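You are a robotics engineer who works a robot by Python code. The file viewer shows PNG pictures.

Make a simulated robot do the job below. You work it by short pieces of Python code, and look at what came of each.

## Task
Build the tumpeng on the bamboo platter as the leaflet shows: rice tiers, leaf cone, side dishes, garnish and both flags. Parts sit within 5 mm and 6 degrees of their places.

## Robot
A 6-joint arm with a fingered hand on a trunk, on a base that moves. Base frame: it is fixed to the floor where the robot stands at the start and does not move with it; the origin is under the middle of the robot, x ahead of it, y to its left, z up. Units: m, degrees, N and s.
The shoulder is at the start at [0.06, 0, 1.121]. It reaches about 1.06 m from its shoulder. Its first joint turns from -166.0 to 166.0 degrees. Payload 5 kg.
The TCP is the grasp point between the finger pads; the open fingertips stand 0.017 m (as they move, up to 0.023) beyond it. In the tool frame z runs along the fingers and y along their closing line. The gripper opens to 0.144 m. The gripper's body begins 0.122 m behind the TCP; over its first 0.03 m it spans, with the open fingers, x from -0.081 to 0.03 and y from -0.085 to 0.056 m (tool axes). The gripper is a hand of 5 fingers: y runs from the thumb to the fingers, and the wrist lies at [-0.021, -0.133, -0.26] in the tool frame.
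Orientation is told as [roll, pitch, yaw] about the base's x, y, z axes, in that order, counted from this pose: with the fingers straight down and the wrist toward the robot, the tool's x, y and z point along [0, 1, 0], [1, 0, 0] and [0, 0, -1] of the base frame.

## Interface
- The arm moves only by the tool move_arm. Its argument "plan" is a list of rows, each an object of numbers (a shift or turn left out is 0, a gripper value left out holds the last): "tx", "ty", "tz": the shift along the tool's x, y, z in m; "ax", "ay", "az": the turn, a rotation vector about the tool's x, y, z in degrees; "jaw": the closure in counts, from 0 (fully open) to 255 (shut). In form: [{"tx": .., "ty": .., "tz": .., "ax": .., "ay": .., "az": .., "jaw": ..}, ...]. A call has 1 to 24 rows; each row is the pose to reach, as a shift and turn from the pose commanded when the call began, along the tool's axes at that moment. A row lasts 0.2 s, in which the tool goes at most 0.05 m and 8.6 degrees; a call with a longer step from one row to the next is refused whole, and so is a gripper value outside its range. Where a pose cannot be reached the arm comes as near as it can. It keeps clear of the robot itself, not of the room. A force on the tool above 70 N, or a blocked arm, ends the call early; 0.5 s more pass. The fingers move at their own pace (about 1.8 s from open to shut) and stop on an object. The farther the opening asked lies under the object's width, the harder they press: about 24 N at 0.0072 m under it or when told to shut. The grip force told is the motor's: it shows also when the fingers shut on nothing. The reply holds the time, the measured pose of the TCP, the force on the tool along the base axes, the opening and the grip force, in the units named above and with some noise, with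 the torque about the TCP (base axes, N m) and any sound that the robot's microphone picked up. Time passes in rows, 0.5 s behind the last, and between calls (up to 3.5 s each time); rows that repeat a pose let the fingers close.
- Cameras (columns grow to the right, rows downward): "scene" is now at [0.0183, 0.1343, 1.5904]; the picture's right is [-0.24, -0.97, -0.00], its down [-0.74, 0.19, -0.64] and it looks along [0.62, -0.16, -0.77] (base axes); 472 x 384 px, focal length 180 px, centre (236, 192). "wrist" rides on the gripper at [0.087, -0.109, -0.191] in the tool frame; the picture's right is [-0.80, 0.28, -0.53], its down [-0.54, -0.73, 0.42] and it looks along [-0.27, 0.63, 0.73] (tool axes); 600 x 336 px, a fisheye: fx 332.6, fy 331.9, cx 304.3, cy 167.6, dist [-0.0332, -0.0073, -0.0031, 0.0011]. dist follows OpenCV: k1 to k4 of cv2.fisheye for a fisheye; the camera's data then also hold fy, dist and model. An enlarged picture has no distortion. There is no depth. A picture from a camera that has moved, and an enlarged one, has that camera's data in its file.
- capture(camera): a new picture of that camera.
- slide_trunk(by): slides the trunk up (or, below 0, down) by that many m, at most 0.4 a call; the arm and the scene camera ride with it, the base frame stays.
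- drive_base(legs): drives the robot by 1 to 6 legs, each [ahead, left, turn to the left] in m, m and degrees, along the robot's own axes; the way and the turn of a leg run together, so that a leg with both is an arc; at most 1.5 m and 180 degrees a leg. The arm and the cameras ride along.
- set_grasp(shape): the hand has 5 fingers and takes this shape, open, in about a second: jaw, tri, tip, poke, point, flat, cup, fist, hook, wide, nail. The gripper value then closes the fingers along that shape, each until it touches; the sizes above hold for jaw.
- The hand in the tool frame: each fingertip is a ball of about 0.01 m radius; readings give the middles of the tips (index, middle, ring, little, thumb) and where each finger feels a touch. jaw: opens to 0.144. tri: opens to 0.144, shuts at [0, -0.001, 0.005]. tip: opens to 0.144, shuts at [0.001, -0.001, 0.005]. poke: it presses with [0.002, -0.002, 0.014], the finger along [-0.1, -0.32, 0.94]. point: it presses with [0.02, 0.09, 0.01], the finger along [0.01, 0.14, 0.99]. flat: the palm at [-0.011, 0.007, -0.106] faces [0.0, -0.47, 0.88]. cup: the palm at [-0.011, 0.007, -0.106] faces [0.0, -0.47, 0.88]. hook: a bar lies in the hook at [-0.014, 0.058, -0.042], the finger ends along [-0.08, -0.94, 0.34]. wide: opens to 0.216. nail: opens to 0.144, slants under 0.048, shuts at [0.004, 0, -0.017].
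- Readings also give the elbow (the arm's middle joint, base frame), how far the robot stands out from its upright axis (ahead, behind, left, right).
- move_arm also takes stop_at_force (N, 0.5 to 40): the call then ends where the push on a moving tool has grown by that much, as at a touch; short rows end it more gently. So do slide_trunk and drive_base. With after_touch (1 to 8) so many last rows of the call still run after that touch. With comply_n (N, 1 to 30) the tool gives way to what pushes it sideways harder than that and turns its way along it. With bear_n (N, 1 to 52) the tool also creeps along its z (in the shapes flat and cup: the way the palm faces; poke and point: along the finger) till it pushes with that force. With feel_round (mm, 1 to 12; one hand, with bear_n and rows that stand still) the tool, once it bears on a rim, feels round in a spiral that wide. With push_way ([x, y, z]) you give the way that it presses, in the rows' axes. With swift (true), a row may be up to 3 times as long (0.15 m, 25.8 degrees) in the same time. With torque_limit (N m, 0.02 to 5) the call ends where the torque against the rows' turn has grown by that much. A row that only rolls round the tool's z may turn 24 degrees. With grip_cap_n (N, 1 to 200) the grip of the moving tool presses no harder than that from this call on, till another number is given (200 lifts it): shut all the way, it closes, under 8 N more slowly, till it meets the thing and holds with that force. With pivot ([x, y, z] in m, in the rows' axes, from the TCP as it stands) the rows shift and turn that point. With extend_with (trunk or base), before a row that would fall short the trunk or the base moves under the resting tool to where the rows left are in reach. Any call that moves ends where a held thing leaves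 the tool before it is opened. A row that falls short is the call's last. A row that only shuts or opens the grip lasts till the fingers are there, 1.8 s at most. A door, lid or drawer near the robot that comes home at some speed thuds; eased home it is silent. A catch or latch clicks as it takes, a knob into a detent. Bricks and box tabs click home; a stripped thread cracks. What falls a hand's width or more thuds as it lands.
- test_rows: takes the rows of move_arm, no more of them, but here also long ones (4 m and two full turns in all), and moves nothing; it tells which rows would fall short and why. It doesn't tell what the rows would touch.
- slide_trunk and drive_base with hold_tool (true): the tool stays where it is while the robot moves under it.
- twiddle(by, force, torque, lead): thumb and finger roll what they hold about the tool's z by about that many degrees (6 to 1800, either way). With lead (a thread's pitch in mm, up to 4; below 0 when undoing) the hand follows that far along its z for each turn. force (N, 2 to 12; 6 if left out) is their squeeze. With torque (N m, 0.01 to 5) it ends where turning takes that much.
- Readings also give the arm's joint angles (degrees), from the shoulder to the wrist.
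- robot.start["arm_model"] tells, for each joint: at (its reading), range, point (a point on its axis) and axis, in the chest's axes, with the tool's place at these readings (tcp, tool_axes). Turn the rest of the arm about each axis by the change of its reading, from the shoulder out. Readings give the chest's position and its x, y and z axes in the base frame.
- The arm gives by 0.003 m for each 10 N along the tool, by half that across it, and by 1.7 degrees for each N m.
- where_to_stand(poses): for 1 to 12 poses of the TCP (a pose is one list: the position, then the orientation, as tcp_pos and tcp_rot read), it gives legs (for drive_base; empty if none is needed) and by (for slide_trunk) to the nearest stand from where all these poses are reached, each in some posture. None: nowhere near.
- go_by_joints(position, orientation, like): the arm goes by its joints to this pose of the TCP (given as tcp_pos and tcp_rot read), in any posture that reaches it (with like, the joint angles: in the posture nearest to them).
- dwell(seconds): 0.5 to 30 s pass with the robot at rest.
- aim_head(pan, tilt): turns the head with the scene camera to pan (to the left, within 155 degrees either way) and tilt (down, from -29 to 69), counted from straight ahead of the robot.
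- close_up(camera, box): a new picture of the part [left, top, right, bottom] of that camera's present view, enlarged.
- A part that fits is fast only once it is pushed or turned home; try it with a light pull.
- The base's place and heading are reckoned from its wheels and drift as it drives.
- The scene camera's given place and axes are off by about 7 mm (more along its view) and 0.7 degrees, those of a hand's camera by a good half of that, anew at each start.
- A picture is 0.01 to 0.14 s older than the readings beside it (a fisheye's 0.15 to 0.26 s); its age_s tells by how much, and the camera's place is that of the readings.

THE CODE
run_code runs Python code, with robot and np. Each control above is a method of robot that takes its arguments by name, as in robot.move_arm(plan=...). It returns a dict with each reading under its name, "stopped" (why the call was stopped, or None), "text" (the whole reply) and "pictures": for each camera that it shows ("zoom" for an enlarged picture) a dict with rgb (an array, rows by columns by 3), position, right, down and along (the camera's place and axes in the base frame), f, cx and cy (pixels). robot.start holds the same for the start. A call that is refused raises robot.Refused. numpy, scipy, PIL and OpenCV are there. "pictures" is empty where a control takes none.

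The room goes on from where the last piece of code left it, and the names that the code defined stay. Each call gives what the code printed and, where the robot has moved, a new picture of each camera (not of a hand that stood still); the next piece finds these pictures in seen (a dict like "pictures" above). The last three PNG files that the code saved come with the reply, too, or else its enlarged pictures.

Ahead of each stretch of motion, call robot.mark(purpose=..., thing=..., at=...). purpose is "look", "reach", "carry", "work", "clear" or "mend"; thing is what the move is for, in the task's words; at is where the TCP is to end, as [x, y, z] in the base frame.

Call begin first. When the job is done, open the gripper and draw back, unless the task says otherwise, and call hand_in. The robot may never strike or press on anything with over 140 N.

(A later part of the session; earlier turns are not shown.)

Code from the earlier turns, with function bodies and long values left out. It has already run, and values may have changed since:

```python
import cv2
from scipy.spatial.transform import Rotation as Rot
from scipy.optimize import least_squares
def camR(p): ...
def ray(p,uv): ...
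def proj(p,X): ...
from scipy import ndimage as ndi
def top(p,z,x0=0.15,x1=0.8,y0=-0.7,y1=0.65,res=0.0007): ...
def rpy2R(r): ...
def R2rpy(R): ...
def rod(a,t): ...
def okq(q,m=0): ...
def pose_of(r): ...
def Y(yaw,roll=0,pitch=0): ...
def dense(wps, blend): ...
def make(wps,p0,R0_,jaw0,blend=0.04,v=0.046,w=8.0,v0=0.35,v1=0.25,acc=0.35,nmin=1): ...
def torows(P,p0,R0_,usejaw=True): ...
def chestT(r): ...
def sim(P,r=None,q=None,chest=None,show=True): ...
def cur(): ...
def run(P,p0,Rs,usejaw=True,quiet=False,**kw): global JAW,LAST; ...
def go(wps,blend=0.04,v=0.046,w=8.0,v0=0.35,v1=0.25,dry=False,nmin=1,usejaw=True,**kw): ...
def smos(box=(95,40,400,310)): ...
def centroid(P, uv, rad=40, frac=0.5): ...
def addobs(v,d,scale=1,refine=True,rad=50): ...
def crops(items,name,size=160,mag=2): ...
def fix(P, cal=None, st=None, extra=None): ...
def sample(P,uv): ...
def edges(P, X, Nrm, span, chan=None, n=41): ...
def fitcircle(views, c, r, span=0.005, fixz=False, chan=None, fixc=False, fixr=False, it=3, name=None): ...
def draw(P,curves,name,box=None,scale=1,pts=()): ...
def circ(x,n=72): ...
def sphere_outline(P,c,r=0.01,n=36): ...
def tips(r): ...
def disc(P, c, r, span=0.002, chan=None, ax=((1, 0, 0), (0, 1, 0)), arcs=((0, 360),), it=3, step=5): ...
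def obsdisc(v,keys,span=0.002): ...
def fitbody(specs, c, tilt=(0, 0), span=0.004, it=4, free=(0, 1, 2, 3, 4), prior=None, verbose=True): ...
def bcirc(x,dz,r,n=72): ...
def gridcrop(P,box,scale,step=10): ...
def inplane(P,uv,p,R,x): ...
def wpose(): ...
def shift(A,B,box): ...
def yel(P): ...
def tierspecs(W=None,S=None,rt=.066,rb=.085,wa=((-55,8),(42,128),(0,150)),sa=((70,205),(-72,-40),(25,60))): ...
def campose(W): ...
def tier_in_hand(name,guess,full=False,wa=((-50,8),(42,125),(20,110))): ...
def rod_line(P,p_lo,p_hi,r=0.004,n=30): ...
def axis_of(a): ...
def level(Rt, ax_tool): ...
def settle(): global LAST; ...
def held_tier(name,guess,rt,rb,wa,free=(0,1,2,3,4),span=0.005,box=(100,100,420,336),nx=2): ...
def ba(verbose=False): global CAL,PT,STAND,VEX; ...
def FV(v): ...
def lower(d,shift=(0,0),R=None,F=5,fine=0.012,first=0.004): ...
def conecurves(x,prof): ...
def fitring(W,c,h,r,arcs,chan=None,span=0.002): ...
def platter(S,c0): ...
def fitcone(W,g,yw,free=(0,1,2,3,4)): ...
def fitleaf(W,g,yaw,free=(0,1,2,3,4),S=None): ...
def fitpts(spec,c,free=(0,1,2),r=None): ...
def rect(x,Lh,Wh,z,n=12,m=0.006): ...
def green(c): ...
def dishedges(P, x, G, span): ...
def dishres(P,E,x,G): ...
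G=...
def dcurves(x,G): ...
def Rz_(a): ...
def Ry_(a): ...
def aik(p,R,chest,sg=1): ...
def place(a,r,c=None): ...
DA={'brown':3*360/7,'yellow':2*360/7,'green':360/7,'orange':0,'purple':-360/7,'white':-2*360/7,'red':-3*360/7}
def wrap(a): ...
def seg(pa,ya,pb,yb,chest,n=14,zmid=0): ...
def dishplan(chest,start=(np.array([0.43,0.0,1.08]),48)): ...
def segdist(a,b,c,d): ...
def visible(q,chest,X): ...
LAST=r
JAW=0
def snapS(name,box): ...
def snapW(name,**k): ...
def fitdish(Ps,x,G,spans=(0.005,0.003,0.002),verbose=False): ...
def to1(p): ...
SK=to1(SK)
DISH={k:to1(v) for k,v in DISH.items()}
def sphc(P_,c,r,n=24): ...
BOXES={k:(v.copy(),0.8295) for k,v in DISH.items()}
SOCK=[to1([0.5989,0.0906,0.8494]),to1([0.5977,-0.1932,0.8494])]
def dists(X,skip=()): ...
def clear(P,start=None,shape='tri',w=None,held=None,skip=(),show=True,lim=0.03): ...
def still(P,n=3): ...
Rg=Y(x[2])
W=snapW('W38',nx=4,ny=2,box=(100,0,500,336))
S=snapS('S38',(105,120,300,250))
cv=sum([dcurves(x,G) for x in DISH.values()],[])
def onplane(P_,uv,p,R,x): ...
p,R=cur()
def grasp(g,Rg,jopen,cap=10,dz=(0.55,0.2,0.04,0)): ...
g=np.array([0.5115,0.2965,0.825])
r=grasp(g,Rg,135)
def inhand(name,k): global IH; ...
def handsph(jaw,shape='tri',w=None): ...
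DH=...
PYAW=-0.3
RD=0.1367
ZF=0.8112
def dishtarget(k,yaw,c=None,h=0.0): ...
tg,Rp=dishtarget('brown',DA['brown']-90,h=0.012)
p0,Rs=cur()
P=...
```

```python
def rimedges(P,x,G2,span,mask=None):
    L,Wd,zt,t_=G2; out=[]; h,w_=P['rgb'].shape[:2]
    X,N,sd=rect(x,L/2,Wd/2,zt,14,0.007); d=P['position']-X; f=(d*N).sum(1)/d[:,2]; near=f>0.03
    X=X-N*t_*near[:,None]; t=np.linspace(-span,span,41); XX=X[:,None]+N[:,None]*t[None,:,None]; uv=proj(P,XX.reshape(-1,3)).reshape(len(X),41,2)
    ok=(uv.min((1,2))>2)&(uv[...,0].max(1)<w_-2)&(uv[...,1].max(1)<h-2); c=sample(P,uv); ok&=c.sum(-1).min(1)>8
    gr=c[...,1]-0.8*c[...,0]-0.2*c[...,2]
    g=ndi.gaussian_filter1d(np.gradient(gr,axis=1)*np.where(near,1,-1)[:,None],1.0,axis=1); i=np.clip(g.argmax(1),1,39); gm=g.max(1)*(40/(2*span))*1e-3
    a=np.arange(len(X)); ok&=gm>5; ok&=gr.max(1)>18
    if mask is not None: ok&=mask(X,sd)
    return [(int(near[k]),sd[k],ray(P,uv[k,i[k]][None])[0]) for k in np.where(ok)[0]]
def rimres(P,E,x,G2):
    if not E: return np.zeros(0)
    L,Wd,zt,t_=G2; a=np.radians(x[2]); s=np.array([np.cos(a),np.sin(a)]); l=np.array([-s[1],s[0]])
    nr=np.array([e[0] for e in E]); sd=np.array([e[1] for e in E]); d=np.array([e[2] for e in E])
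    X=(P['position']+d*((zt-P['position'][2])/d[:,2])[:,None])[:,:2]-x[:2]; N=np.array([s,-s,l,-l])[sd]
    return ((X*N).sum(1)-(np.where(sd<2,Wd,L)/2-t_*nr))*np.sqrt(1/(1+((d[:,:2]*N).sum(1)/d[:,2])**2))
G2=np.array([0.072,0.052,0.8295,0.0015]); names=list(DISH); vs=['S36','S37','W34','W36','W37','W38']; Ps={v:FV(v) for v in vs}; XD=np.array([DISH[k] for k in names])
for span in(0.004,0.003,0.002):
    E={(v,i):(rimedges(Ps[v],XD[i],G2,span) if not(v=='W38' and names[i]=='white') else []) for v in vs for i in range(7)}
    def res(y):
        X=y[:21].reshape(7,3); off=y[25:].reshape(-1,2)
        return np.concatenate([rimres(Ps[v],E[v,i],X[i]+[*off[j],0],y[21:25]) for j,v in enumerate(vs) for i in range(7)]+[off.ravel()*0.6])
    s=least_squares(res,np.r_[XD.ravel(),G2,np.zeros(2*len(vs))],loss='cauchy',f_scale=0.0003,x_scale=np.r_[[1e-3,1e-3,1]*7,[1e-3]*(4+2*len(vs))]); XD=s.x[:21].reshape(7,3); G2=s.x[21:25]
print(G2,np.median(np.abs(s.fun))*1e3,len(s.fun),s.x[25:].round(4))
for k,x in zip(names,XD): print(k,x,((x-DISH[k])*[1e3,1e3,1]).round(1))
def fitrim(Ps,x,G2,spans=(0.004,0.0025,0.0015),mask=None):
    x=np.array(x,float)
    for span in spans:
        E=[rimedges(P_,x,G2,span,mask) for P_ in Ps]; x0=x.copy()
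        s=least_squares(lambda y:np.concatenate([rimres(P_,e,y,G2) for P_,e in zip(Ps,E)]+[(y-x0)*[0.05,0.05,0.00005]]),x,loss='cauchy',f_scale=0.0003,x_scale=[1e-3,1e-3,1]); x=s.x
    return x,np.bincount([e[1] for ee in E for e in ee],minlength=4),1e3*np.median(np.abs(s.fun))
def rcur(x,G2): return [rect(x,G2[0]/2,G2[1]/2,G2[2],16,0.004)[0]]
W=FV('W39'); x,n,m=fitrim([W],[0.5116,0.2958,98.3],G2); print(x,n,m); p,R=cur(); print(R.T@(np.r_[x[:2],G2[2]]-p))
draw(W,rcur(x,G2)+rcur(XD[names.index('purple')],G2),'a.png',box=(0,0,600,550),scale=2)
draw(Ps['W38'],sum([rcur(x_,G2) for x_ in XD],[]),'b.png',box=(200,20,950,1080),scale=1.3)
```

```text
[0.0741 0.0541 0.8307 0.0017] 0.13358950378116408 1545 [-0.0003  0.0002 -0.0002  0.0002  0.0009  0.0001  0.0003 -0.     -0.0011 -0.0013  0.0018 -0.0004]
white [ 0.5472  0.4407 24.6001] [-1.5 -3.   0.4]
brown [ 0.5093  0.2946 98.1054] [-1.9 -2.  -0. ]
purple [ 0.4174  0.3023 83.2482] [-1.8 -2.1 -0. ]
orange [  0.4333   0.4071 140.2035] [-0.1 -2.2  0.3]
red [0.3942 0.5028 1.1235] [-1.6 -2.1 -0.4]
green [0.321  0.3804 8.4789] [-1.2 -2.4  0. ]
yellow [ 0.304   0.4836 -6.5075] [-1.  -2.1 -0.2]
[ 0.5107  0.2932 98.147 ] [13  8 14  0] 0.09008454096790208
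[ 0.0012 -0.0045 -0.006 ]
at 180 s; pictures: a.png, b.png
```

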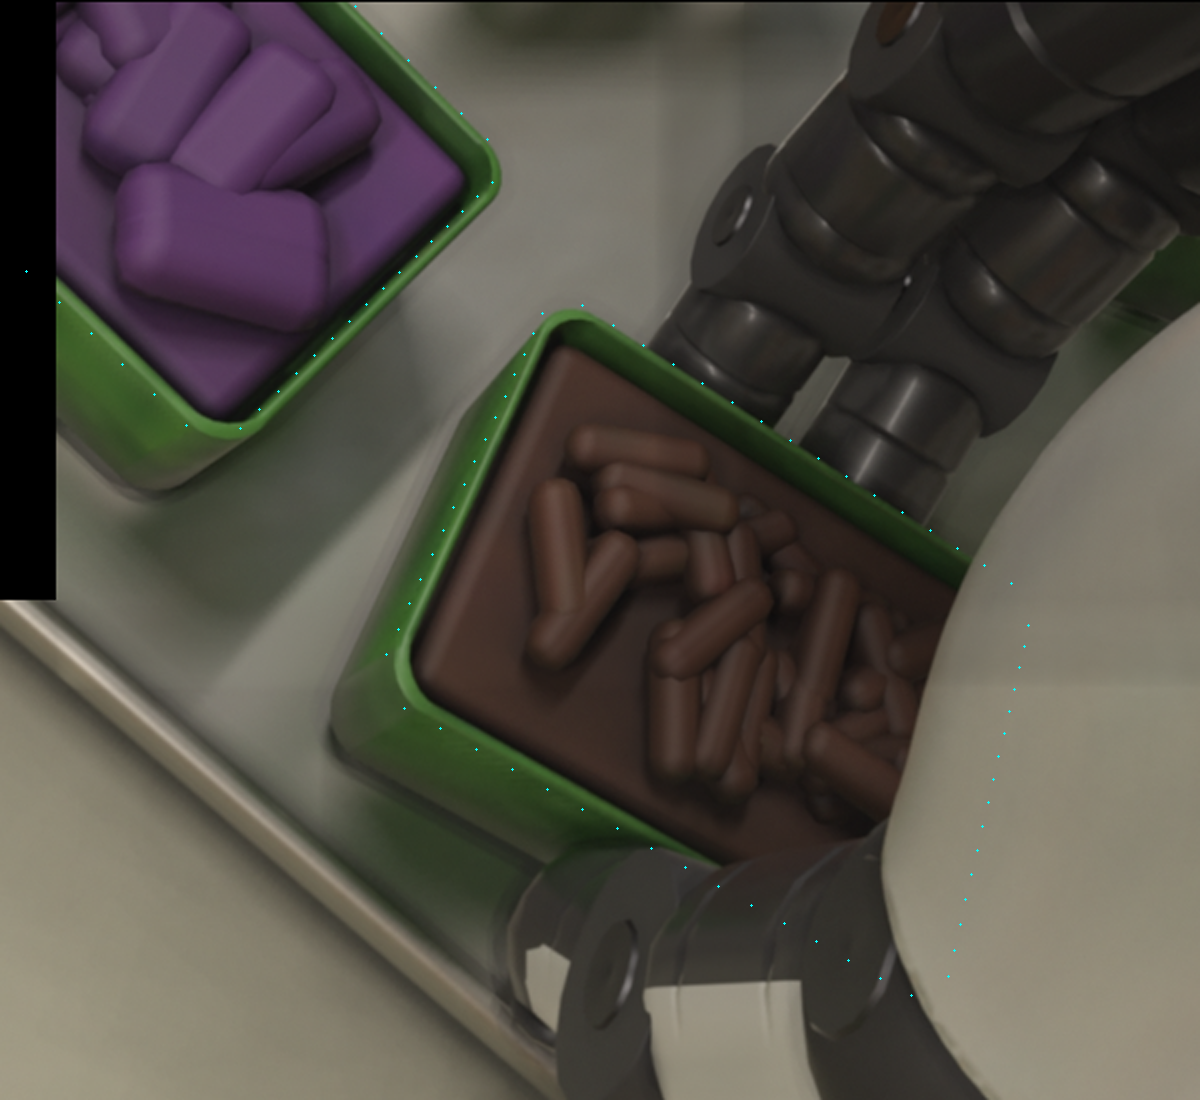

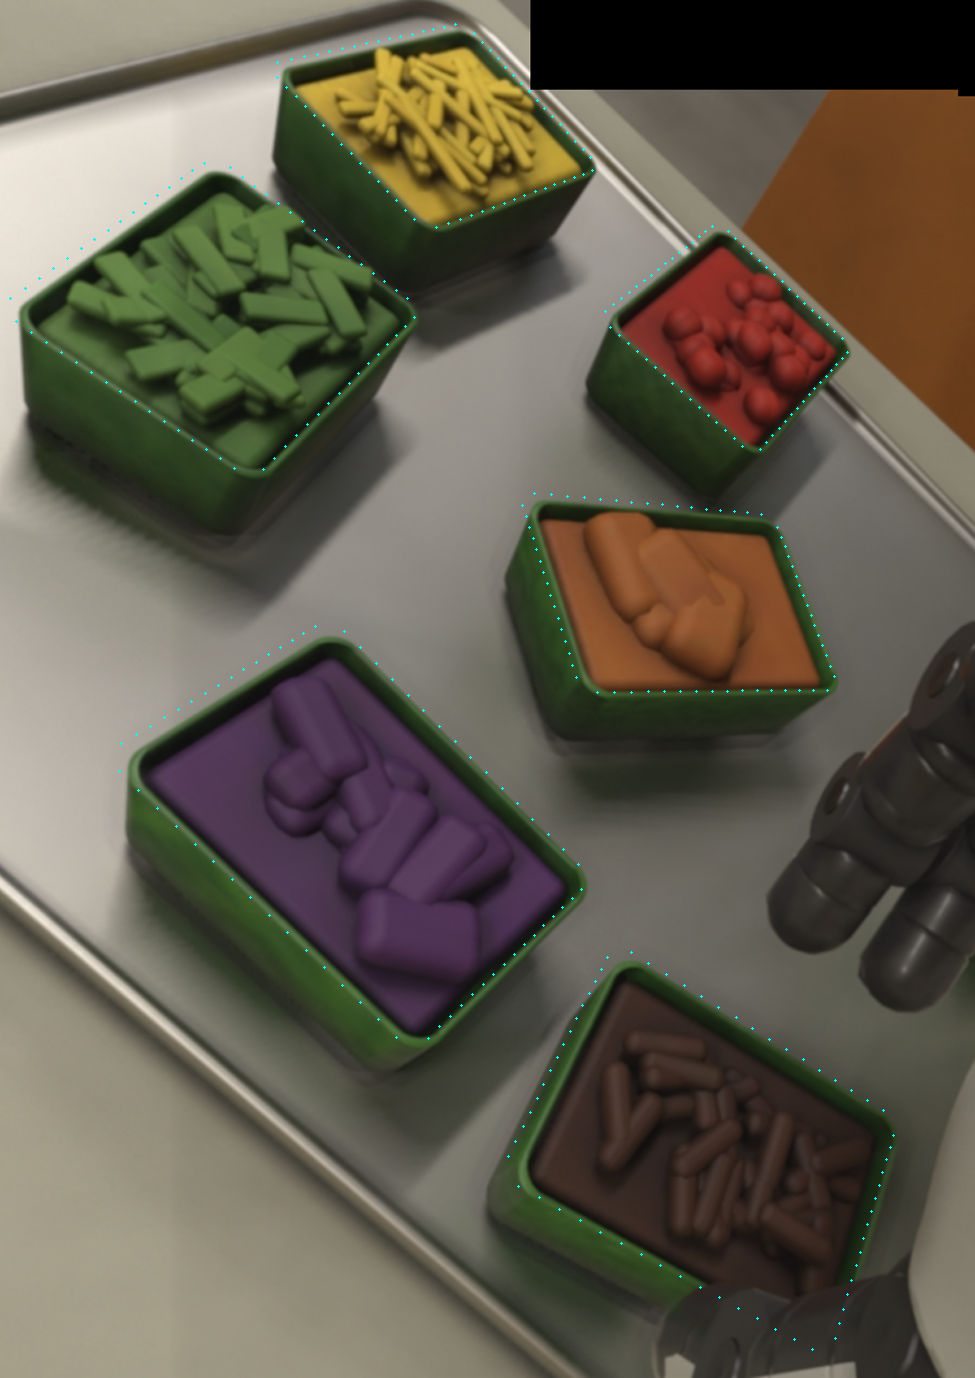

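```python
for k,x_ in zip(names,XD): DISH[k]=x_+[0.0007,0,0]
BOXES={k:(v.copy(),0.8307) for k,v in DISH.items() if k!='brown'}
def inhand(name,k=None,take=True):
    global IH
    W=snapW(name,nx=2,ny=2,box=(200,130,400,336)) if take else FV(name); p,R=cur()
    g=p+R@[0,-0.004,0]; x,n,m=fitrim([W],[g[0],g[1],R2rpy(R)[2]],G2)
    c=np.array([x[0],x[1],G2[2]]); Rd=Rz_(np.radians(x[2])); Rc=camR(W)
    IH=dict(W=W,cam=(Rc.T@(c-W['position']),Rc.T@Rd),tool=(R.T@(c-p),R.T@Rd))
    print('dish',x,n,round(m,2),'in tool',IH['tool'][0].round(4),'dyaw %.1f'%wrap(x[2]-R2rpy(R)[2]))
    draw(W,rcur(x,G2),'a.png',box=(60,60,600,600),scale=1.5); return x
inhand('W39',take=False)
HD=0.026
def dishtarget(k,yaw,c=None,h=0.0):
    Rp=Y(yaw+PYAW); ct,Rdt=IH['tool']; dy=wrap(np.degrees(np.arctan2((Rp@Rdt)[1,0],(Rp@Rdt)[0,0]))-(yaw+PYAW)); Rp=Y(yaw+PYAW-dy)
    return np.r_[place(DA[k]+PYAW,RD,c),ZF+HD+h]-Rp@ct,Rp
tg,Rp=dishtarget('brown',DA['brown']-90,h=0.012); print(tg,R2rpy(Rp))
p0,Rs=cur()
P=still(make([(p0+[0,0,0.07],Rs),((0.55,0.15,0.94),Y(88)),((0.567,-0.04,0.94),Y(72)),(tg+[0,0,0.07],Rp),(tg,Rp)],p0,Rs,JAW,blend=0.05)); sim(P); clear(P,w=0.05,held=DH,lim=0.04)
robot.mark(purpose='carry',thing='brown side dish',at=(tg-[0,0,0.012]).tolist())
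r=run(P,p0,Rs,usejaw=False)
W=snapW('W40',nx=4,ny=2,box=(40,0,480,336)); S=snapS('S40',(190,140,310,235))
def heldpose(W):
    Rc=camR(W); c=W['position']+Rc@IH['cam'][0]; Rd=Rc@IH['cam'][1]; return np.r_[c[:2],np.degrees(np.arctan2(Rd[1,0],Rd[0,0]))],c[2]
x,z=heldpose(W); print(x,z)
cv=[bcirc(np.r_[SK,0.8276,0,0],0,0.2089,200),bcirc(np.r_[SK,0.8276,0,0],0,0.197,200),bcirc(np.r_[SK,ZF,0,0],0,0.085,100)]+rcur(x,[*G2[:2],z])
draw(W,cv,'a.png',box=(0,0,2000,2000),pts=SOCK); draw(S,cv,'b.png',box=(0,0,2000,2000),scale=1.7,pts=SOCK)
```

```text
dish [ 0.5107  0.2932 98.1172] [13  8 14  0] 0.08 in tool [ 0.0012 -0.0045 -0.006 ] dyaw 0.0
[ 0.5511 -0.108   0.8432] [ 0.      0.     63.9682]
rows 18 min [ -14.   43.    0.   59.   10.   80. -124.] max [  21.   51.    0.   68.   18.   93. -121.] step [4. 2. 0. 3. 2. 4. 1.] end [  21.   46.    0.   68.   18.   80. -124.] OK
clear: {'white': (39, 0, [-0.013, 0.067, -0.035]), 'purple': (19, 0, [0.032, 0.018, 0.018]), 'tower': (22, 14, [0.032, -0.004, 0.018]), 'rim': (22, 14, [-0.032, 0.018, 0.018])}
stopped: None | t=184.7 tcp_pos=[0.5522, -0.1079, 0.8406] tcp_rot=[0.2, -0.4, 64.3] force=[0.2, -0.3, -0.8] wrist_torque=[0.01, -0.01, -0.02] width=0.045 grasp_force=10.4 joint angles=[20.7, 46.8, 0.0, 67.5, 17.8, 80.4, -124.4] chest position=[-0.1773, -0.002, 1.0204]
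  > touch: [[0.012, 0.0229, 0.0056], [-0.0133, 0.0222, 0.0054], -, -, [0.0003, -0.0304, 0.0034]]
[ 0.5495 -0.1109 64.1669] 0.846518295666801
at 185 s; pictures: scene, wrist, a.png, b.png
```

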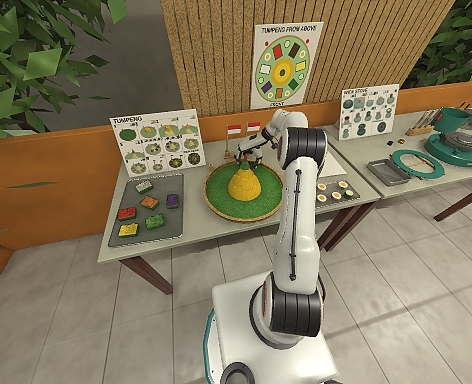

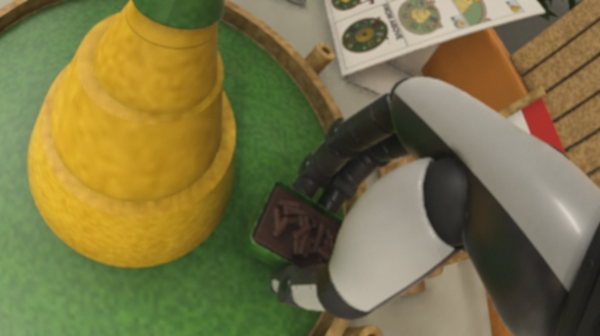

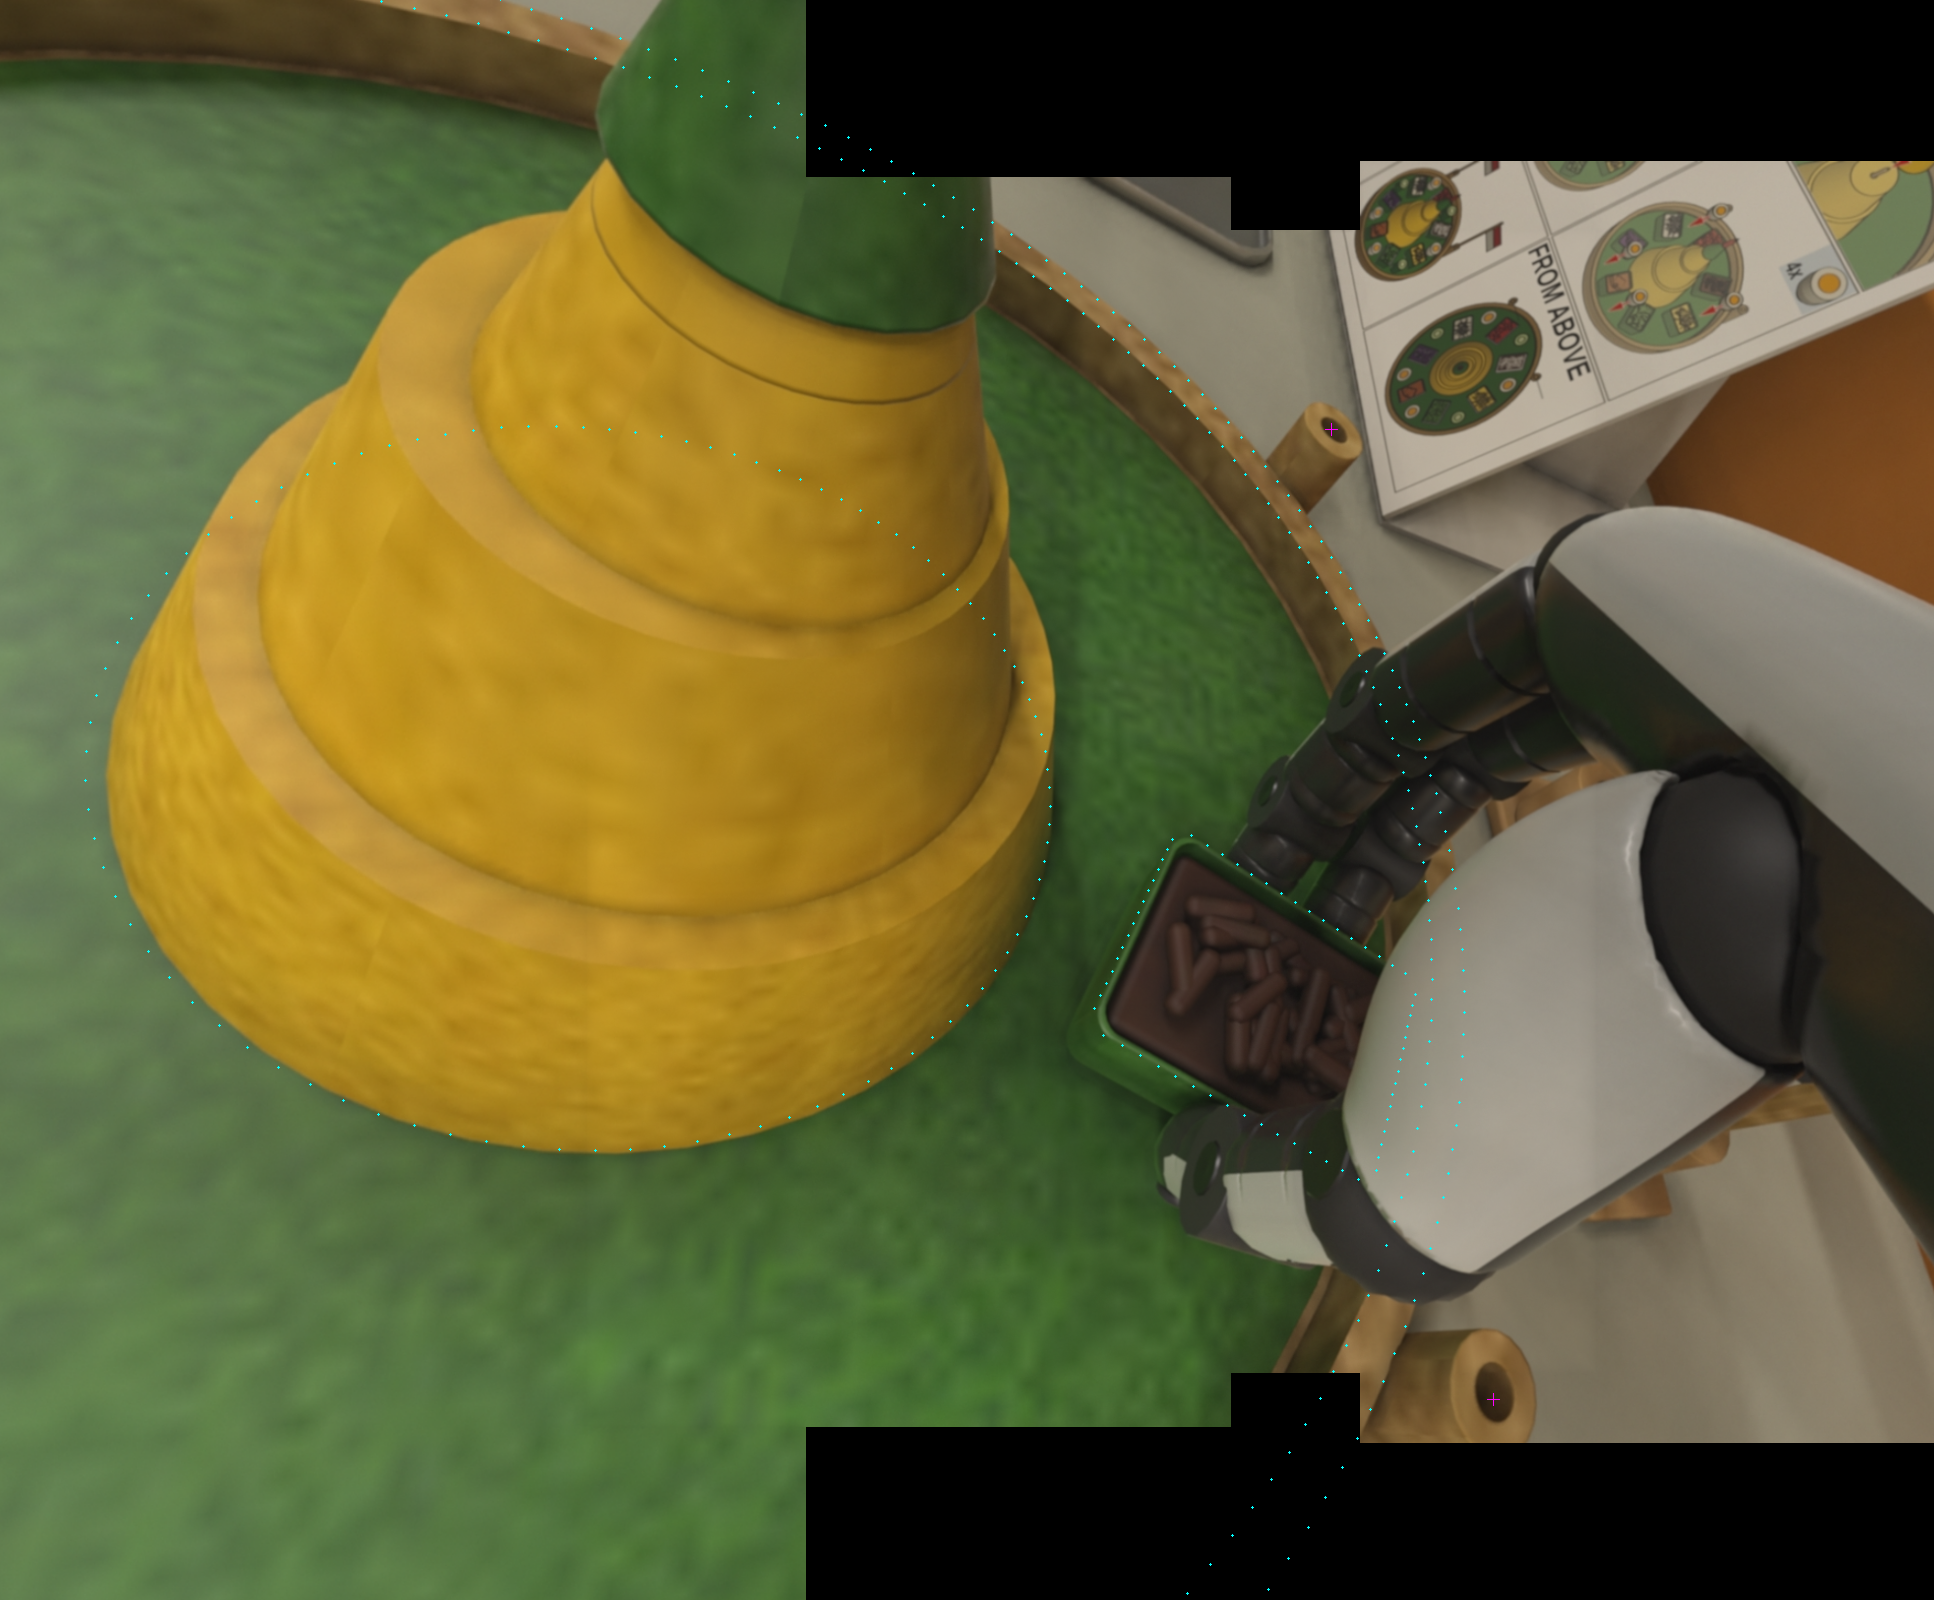

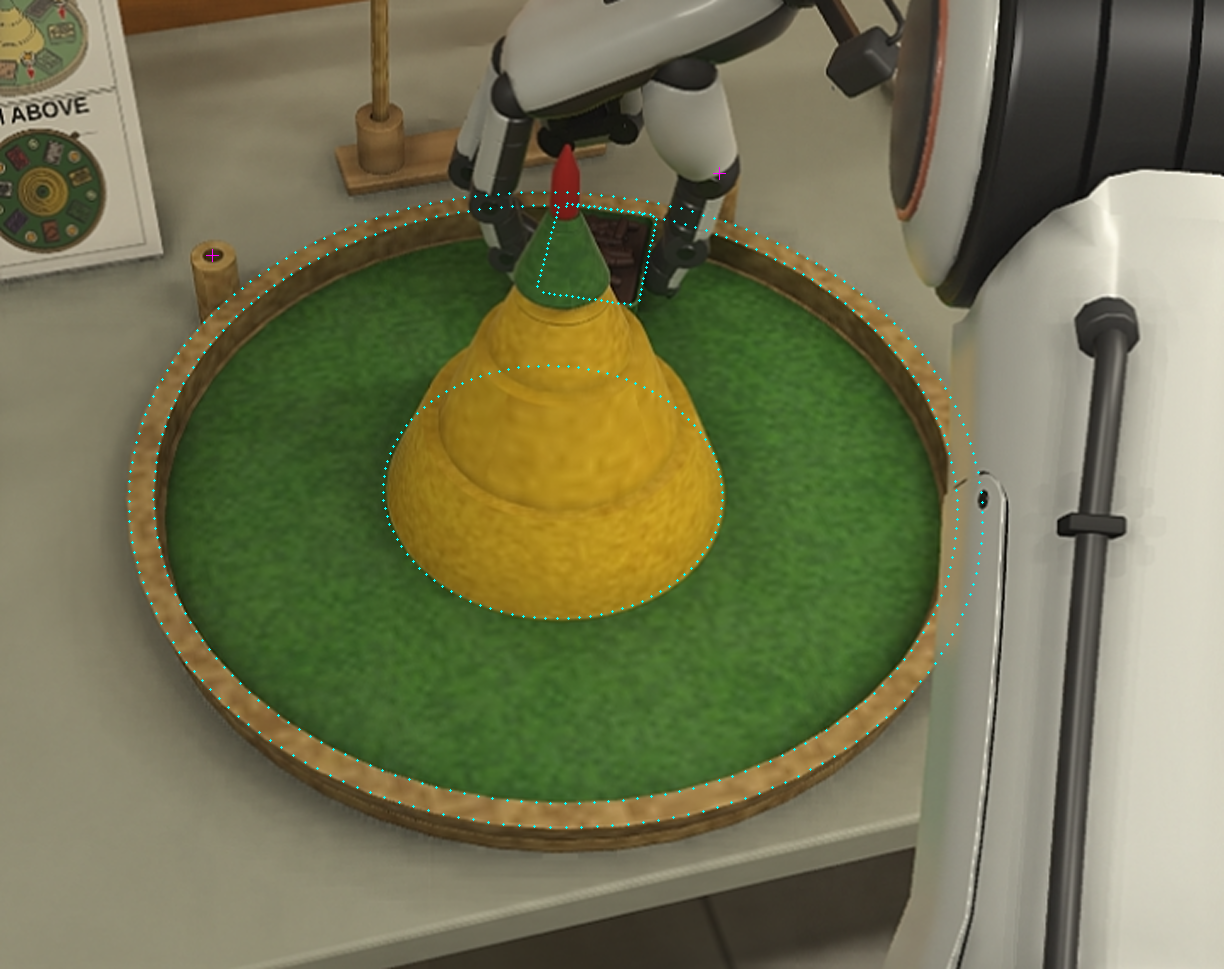

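```python
def floorimg(P_,c,z=None,half=0.2,res=0.0007):
    t=top(P_,ZF if z is None else z,c[0]-half,c[0]+half,c[1]-half,c[1]+half,res); t=(t['rgb'] if isinstance(t,dict) else t).astype(np.float32)
    n=t.shape[0]; xs=c[0]+half-(np.arange(t.shape[0])+.5)*res; ys=c[1]+half-(np.arange(t.shape[1])+.5)*res; r=np.hypot(*(np.meshgrid(xs-SK[0],ys-SK[1],indexing='ij')))
    m=(t[...,1]>1.12*t[...,0])&(t[...,1]>1.15*t[...,2])&(t[...,1]>45)&(r<0.19)&(r>0.09); m=ndi.binary_erosion(m,iterations=7)
    g=np.log(t[...,1]+5); g=ndi.gaussian_filter(g,1.3)-ndi.gaussian_filter(g,5); g=np.clip(g,-0.05,0.05)*m
    return g,m,t
def regfloor(A,B,res=0.0007,k=12):
    (a,ma,_),(b,mb,_)=A,B; C=np.zeros((2*k+1,2*k+1))
    for i in range(-k,k+1):
        for j in range(-k,k+1):
            bb=np.roll(b,(i,j),(0,1)); mm=ma&np.roll(mb,(i,j),(0,1)); C[i+k,j+k]=(a*bb).sum()/np.sqrt((a[mm]**2).sum()*(bb[mm]**2).sum()+1e-12)
    i,j=np.unravel_index(C[1:-1,1:-1].argmax(),(2*k-1,2*k-1)); i+=1;j+=1
    f=lambda l,c,r:0.5*(l-r)/(l-2*c+r)
    return -np.array([i-k+f(*C[i-1:i+2,j]),j-k+f(*C[i,j-1:j+2])])*res,C[i,j]   # where A sees things minus where B does
for z in(0.809,0.8112,0.813):
    B=floorimg(FV('S36'),SK,z); print(z,[(v,)+tuple(np.round(np.r_[o[0]*1e3,o[1]],2)) for v in('S40','W40','W35','W37') for o in[regfloor(floorimg(FV(v),SK,z),B)]])
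W=FV('W40'); x,z=heldpose(W); print(x,fitrim([W],x,[*G2[:2],z,G2[3]]))
for s_ in SOCK: print(((disc(W,s_,0.0054,0.002,chan=(1,1,0),it=4)[0]-s_)*1e3).round(1))
print(place(DA['brown']+PYAW,RD))
for v,arcs in(('S36',[(-30,30),(50,310)]),('S40',[(-10,30),(50,230)]),('S37',[(50,230)])): fitbody([(FV(v),0,0.2085,arcs,None)],[*SK,0.8276],free=(0,1),span=0.003,it=5)
print(SK)
```

```text
0.809 [('S40', np.float64(0.42), np.float64(0.1), np.float64(0.95)), ('W40', np.float64(1.53), np.float64(1.32), np.float64(0.76)), ('W35', np.float64(0.16), np.float64(0.63), np.float64(0.86)), ('W37', np.float64(0.36), np.float64(-0.4), np.float64(0.89))]
0.8112 [('S40', np.float64(-0.31), np.float64(0.17), np.float64(0.94)), ('W40', np.float64(2.23), np.float64(-0.56), np.float64(0.66)), ('W35', np.float64(0.59), np.float64(-0.15), np.float64(0.85)), ('W37', np.float64(-0.19), np.float64(-1.19), np.float64(0.88))]
0.813 [('S40', np.float64(-0.9), np.float64(0.23), np.float64(0.95)), ('W40', np.float64(2.66), np.float64(-2.15), np.float64(0.51)), ('W35', np.float64(0.93), np.float64(-0.78), np.float64(0.83)), ('W37', np.float64(-0.65), np.float64(-1.83), np.float64(0.83))]
[ 0.5495 -0.1109 64.1669] (array([ 0.5496, -0.1112, 63.9029]), array([ 4,  6, 14,  0]), np.float64(0.017187406460658358))
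[1.3 0.4 0. ]
[0.7 1.3 0. ]
[ 0.548  -0.1115]
body [ 0.4242 -0.0516  0.8276] tilt [0. 0.] mad 0.34
body [ 0.4246 -0.0503  0.8276] tilt [0. 0.] mad 0.31
body [ 0.4242 -0.0508  0.8276] tilt [0. 0.] mad 0.34
[ 0.4252 -0.0516]
at 185 s; pictures: none, as the robot has not moved
```

```python
SK=np.array([0.4246,-0.0512]); ZF=0.8103
REF=floorimg(FV('S36'),SK)
def setdown(d,shift,R=None,F=3,zexp=None):
    r=lower(d,shift,R,F=F,fine=d,first=0.004)
    assert r['stopped'], 'no touch'
    if zexp is not None: assert abs(r['tcp_pos'][2]-zexp)<0.004,(r['tcp_pos'][2],zexp)
    return r
def release(thing,jopen=135,up=0.055,shift=(0,0)):
    p0,Rs=cur(); robot.mark(purpose='clear',thing=thing,at=(p0+[*shift,up]).tolist())
    P=[(p0,Rs,jopen)]+[(p0+[shift[0]*s_,shift[1]*s_,up*f],Rs,jopen) for f,s_ in((0.15,0),(0.5,0.2),(0.85,0.7),(1,1),(1,1),(1,1))]
    sim(P,show=False); return run(P,p0,Rs)
setdown(0.015,(-0.0006,0.0007),zexp=0.8305)
release('brown side dish')
def polar(x):
    d=np.array(x[:2])-SK; return np.hypot(*d),np.degrees(np.arctan2(-d[1],-d[0]))-PYAW
def checkdish(k,W,off=None):
    if off is None: off,cc=regfloor(floorimg(W,SK),REF); print('reg',(off*1e3).round(1),round(cc,2))
    t=np.r_[place(DA[k]+PYAW,RD),DA[k]-90+PYAW]; g2=[*G2[:2],ZF+HD,G2[3]]
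    x,n,m=fitrim([W],t+[*off,0],g2); e=x-[*off,0]-t; print(k,'error mm/deg',(e*[1e3,1e3,1]).round(1),n,round(m,2))
    BOXES[k]=(t+e,ZF+HD); return x,g2
W=snapW('W41',nx=4,ny=2,box=(40,0,440,336)); x,g2=checkdish('brown',W)
draw(W,rcur(x,g2),'a.png',scale=2)
```

```text
rows 5 min [  21.   47.    0.   68.   18.   79. -125.] max [  21.   47.    0.   69.   19.   80. -124.] step [0. 0. 0. 1. 0. 0. 0.] end [  21.   47.    0.   69.   19.   79. -125.] OK
stopped: stopped in row 5: the force on the tool changed by as much as was asked; the commanded pose now lies on the row's line, as far along as the tool got | t=186.3 tcp_pos=[0.5528, -0.1068, 0.8308] tcp_rot=[0.1, -0.3, 64.2] force=[0.8, -1.2, 0.7] wrist_torque=[-0.01, 0.03, 0.02] width=0.0464 grasp_force=10.6 joint angles=[20.6, 47.3, 0.0, 68.1, 18.5, 79.2, -124.7] chest position=[-0.1773, -0.002, 1.0203]
  > touch: [[0.012, 0.0225, 0.0057], [-0.0117, 0.0228, 0.0049], -, -, [-0.0006, -0.0296, 0.0035]]
stopped: None | t=188.9 tcp_pos=[0.5514, -0.1073, 0.8858] tcp_rot=[0.0, -0.4, 64.2] force=[1.0, -0.2, -0.8] wrist_torque=[0.0, 0.0, 0.0] width=0.0678 grasp_force=0.0 joint angles=[20.5, 44.0, 0.0, 65.7, 15.1, 84.7, -122.7] chest position=[-0.1774, -0.002, 1.0204]
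reg [ 2.2 -2. ] 0.72
brown error mm/deg [0.7 2.6 1.4] [ 1  8 14  6] 0.04
at 189 s; pictures: scene, wrist, a.png
```

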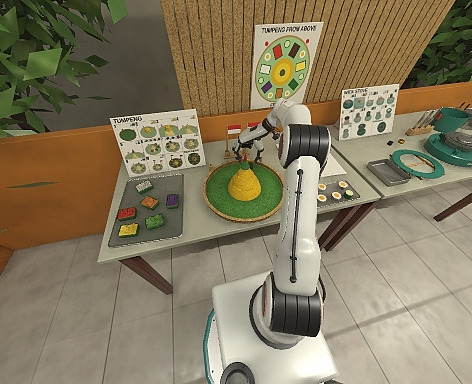

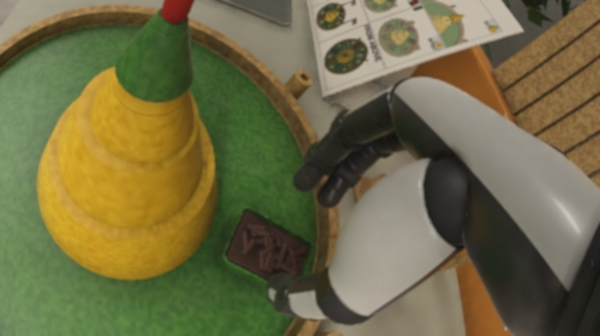

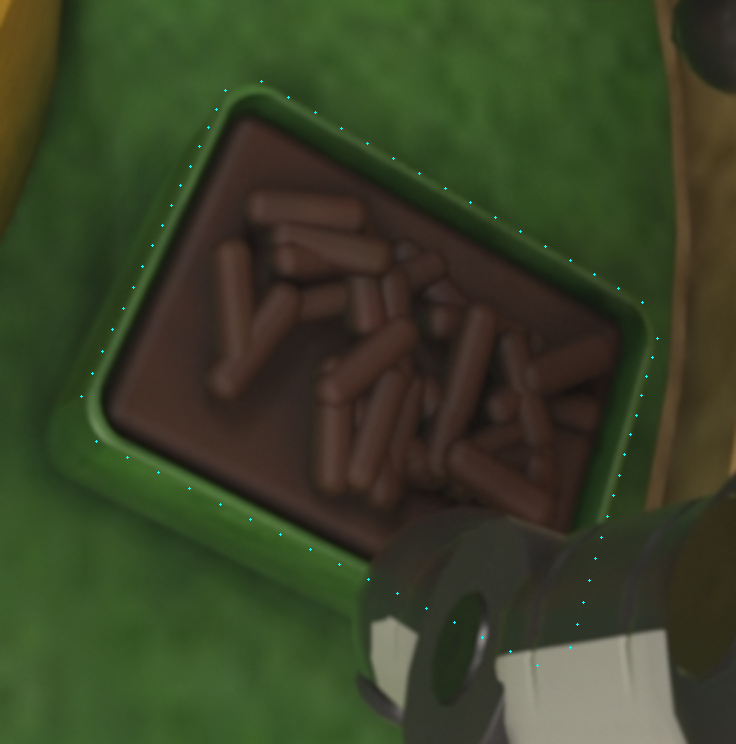

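```python
def patchobs(P_,ref=None,half=0.2,res=0.0007,hs=36,k=9,step=40):
    a,ma,_=floorimg(P_,SK); b,mb,_=ref or REF; out=[]; n=a.shape[0]
    for i in range(hs+k,n-hs-k,step):
        for j in range(hs+k,n-hs-k,step):
            m=(ma&mb)[i-hs:i+hs,j-hs:j+hs]
            if m.mean()<0.4: continue
            t=b[i-hs:i+hs,j-hs:j+hs]*m; big=a[i-hs-k:i+hs+k,j-hs-k:j+hs+k]
            C=cv2.matchTemplate(big.astype(np.float32),t.astype(np.float32),cv2.TM_CCORR)/np.sqrt((t**2).sum()*cv2.matchTemplate((big**2).astype(np.float32),m.astype(np.float32),cv2.TM_CCORR)+1e-12)
            u,v=np.unravel_index(C.argmax(),C.shape)
            if C[u,v]<0.6 or min(u,v)==0 or max(u,v)==2*k: continue
            f=lambda l,c,r:0.5*(l-r)/(l-2*c+r); d=-np.array([u-k+f(*C[u-1:u+2,v]),v-k+f(*C[u,v-1:v+2])])*res
            ci,cj=ndi.center_of_mass(m); X=np.array([SK[0]+half-(i-hs+ci+.5)*res,SK[1]+half-(j-hs+cj+.5)*res,ZF]); out.append((X,proj(P_,X+[*d,0])[0],d))
    return out
def moved(P_,e):
    Q=dict(P_); Q['position']=P_['position']+e[:3]; R=Rot.from_rotvec(e[3:]).as_matrix()@camR(P_); Q['right'],Q['down'],Q['along']=R.T; return Q
def register(P_,socks=True,verbose=True):
    O=patchobs(P_); X=[o[0] for o in O]; U=[o[1] for o in O]; ns=0
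    if socks:
        for s_ in SOCK:
            u=proj(P_,s_)[0]; h,w_=P_['rgb'].shape[:2]
            if not(30<u[0]<w_-30 and 30<u[1]<h-30): continue
            try: c,rr,m=disc(P_,s_,0.0054,0.0025,chan=(1,1,0),it=4)
            except Exception: continue
            if abs(rr-0.0054)<0.0004 and m<0.25 and np.linalg.norm(c-s_)<0.004: X.append(s_);U.append(proj(P_,c)[0]); ns+=1
    X=np.array(X);U=np.array(U); light={k:v for k,v in P_.items() if k not in('rgb','blur')}
    def res(e):
        Q=moved(light,e); d=ray(Q,U); Y_=Q['position']+d*((X[:,2]-Q['position'][2])/d[:,2])[:,None]
        return np.r_[((Y_-X)[:,:2]/0.0004).ravel(),e[:3]/0.002,e[3:]/0.004]
    s=least_squares(res,np.zeros(6),loss='soft_l1',x_scale=1e-3)
    if verbose: print('reg: patches',len(O),'sockets',ns,'shift',(s.x[:3]*1e3).round(1),np.degrees(s.x[3:]).round(2),'mad %.2f'%(0.4*np.median(np.abs(s.fun[:-6]))))
    return moved(P_,s.x)
for v in('W35','W37','W40','W41','S40'): print(v,end=' '); Wr=register(FV(v))
Wr=register(FV('W41')); checkdish('brown',Wr,off=np.zeros(2))
Wr=register(FV('W40')); print(heldpose(Wr),place(DA['brown']+PYAW,RD))
```

```text
W35 reg: patches 55 sockets 2 shift [-0.7  0.2  1.3] [-0.06  0.02 -0.03] mad 0.04
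W37 reg: patches 50 sockets 1 shift [-1.1  0.5  0.2] [ 0.1  -0.08 -0.09] mad 0.07
W40 reg: patches 38 sockets 2 shift [-2.2 -0.4  2. ] [-0.18  0.03 -0.  ] mad 0.06
W41 reg: patches 55 sockets 2 shift [-2.5  1.5  0.9] [-0.01 -0.02 -0.01] mad 0.06
S40 reg: patches 96 sockets 1 shift [-0.   0.   0.1] [-0.01  0.01  0.  ] mad 0.03
reg: patches 55 sockets 2 shift [-2.5  1.5  0.9] [-0.01 -0.02 -0.01] mad 0.06
brown error mm/deg [0.8 2.2 1.3] [ 1  8 14  6] 0.03
reg: patches 38 sockets 2 shift [-2.2 -0.4  2. ] [-0.18  0.03 -0.  ] mad 0.06
(array([ 0.5472, -0.1119, 64.1647]), np.float64(0.8482407761968315)) [ 0.5475 -0.1112]
at 189 s; pictures: none, as the robot has not moved
```

```python
def gpose(k,yaw=None,off=(0,0),z=0.826):
    x=DISH[k]; yw=x[2] if yaw is None else yaw+wrap(2*(x[2]-yaw))/2; R=Y(yw); return np.r_[x[:2],z]+R@np.r_[off,0],R
g,Rg=gpose('yellow',off=(-0.005,-0.003),z=0.829)
clear([(g,Rg,137)],start=(g+[0,0,0.04],Rg,137))
p0,Rs=cur()
P=still(make([((0.565,-0.06,0.96),Y(62)),((0.55,0.12,0.985),Y(45)),(g+[0.03,-0.05,0.11],Y(-3),137),(g+[0,0,0.06],Rg),(g+[0,0,0.03],Rg)],p0,Rs,JAW,blend=0.07,v=0.049)); Q=sim(P); clear(P,lim=0.05); print(Q[:,5].round(0))
```

```text
clear: {'red': (4, 0, [0.012, 0.056, -0.012]), 'yellow': (6, 0, [-0.012, 0.044, 0.005])}
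rows 21 min [ -59.    9.    0.   66.  -62.   32. -123.] max [ 20.  44.   0. 107.  19.  85.  80.] step [ 7.  4.  0.  7. 17.  9. 25.] end [-59.  26.   0.  98. -62.  57.  80.] OK
clear: {'brown': (32, 0, [0.0, -0.045, 0.004]), 'red': (21, 18, [0.012, 0.048, -0.001]), 'yellow': (14, 17, [-0.012, 0.044, 0.005]), 'green': (40, 17, [-0.012, 0.044, 0.005])}
[85. 85. 85. 82. 75. 68. 60. 51. 42. 36. 32. 34. 39. 47. 54. 58. 59. 58. 57. 57. 57. 57.]
at 189 s; pictures: none, as the robot has not moved
```

```python
def make2(wps,p0=None,R0_=None,jaw0=None,blend=0.06,v=0.047,w=8.0,qv=16,v0=0.35,v1=0.25,acc=0.35,nmax=24):
    if p0 is None: p0,R0_=cur()
    W=[(p0,R0_,JAW if jaw0 is None else jaw0)]; ch=np.array(LAST['chest position'])
    for x in wps: W.append((np.array(x[0],float),x[1] if x[1] is not None else W[-1][1],x[2] if len(x)>2 and x[2] is not None else W[-1][2]))
    D,lerp=dense(W,blend); Q=np.array([aik(d[0],d[1],ch) for d in D]); dq=np.abs(wrap(np.diff(Q,axis=0))).max(1)
    while True:
        ds=np.array([max(np.linalg.norm(D[i+1][0]-D[i][0])/v,np.degrees(Rot.from_matrix(D[i+1][1]@D[i][1].T).magnitude())/w,dq[i]/qv,1e-6) for i in range(len(D)-1)])
        s=np.r_[0,np.cumsum(ds)]; sm=(s[1:]+s[:-1])/2
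        sp=np.minimum(1,np.minimum(np.sqrt((v0*.5)**2+2*acc*sm),np.sqrt((v1*.5)**2+2*acc*0.6*(s[-1]-sm))))
        T=np.r_[0,np.cumsum(ds/sp)]; n=int(np.ceil(T[-1]))
        if n<=nmax or qv>40: break
        qv+=1
    P=[]
    for t in np.linspace(0,T[-1],n+1)[1:]:
        i=min(np.searchsorted(T,t)-1,len(D)-2); P.append(lerp(D[i],D[i+1],min(1,(t-T[i])/(T[i+1]-T[i]))))
    return P
def fly(P,usejaw=True,**kw):
    p0,Rs=cur(); n=len(P); Q=sim(P,show=False); assert all(okq(q,0.5) for q in Q)
    r=run(still(P),p0,Rs,usejaw=usejaw,**kw)
    if n>22: settle()
    return r
P=make2([((0.565,-0.06,0.96),Y(62)),((0.55,0.12,0.985),Y(45)),(g+[0.03,-0.05,0.11],Y(-3),137),(g+[0,0,0.06],Rg),(g+[0,0,0.03],Rg)],blend=0.07); Q=sim(P); b=clear(P,lim=0.04)
assert min(v[0] for v in b.values())>0.01
robot.mark(purpose='reach',thing='yellow side dish',at=g.tolist())
r=fly(P)
def lookdish(name,k,others=()):
    W=snapW(name,nx=3,ny=2,box=(130,60,430,336)); x,n,m=fitrim([W],DISH[k],G2); print(k,x,((x-DISH[k])*[1e3,1e3,1]).round(1),n,round(m,2)); cv=rcur(x,G2)
    for o in others:
        y,n,m=fitrim([W],DISH[o],G2); print('  ',o,((y-DISH[o])*[1e3,1e3,1]).round(1),n,round(m,2)); cv+=rcur(y,G2)
    p,R=cur(); print('in tool',R.T@(np.r_[x[:2],G2[2]]-p)); draw(W,cv,'a.png',box=(0,0,2000,2000),scale=1.1); return x
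x=lookdish('W42','yellow',['red'])
```

```text
rows 21 min [ -59.    9.    0.   66.  -62.   32. -123.] max [ 20.  44.   0. 107.  19.  85.  80.] step [ 6.  4.  0.  6. 11.  8. 15.] end [-59.  26.   0.  98. -62.  57.  80.] OK
clear: {'brown': (32, 0, [0.0, -0.045, 0.004]), 'red': (21, 20, [0.012, 0.048, -0.001]), 'yellow': (14, 20, [-0.012, 0.044, 0.005]), 'green': (40, 20, [-0.012, 0.044, 0.005])}
stopped: None | t=194.5 tcp_pos=[0.3033, 0.4782, 0.8585] tcp_rot=[-0.2, 0.0, -6.5] force=[-1.2, -0.4, -0.4] wrist_torque=[0.01, 0.03, 0.02] width=0.0668 grasp_force=0.0 joint angles=[-58.8, 26.4, 0.0, 98.0, -61.7, 57.0, 79.6] chest position=[-0.1786, 0.0014, 1.0203]
yellow [ 0.3065  0.4855 -6.5281] [ 1.8  1.9 -0. ] [11  9 14  1] 0.08
   red [ 1.6  1.5 -0. ] [12 10 14  0] 0.04
in tool [0.0077 0.0024 0.0278]
at 195 s; pictures: scene, wrist, a.png
```

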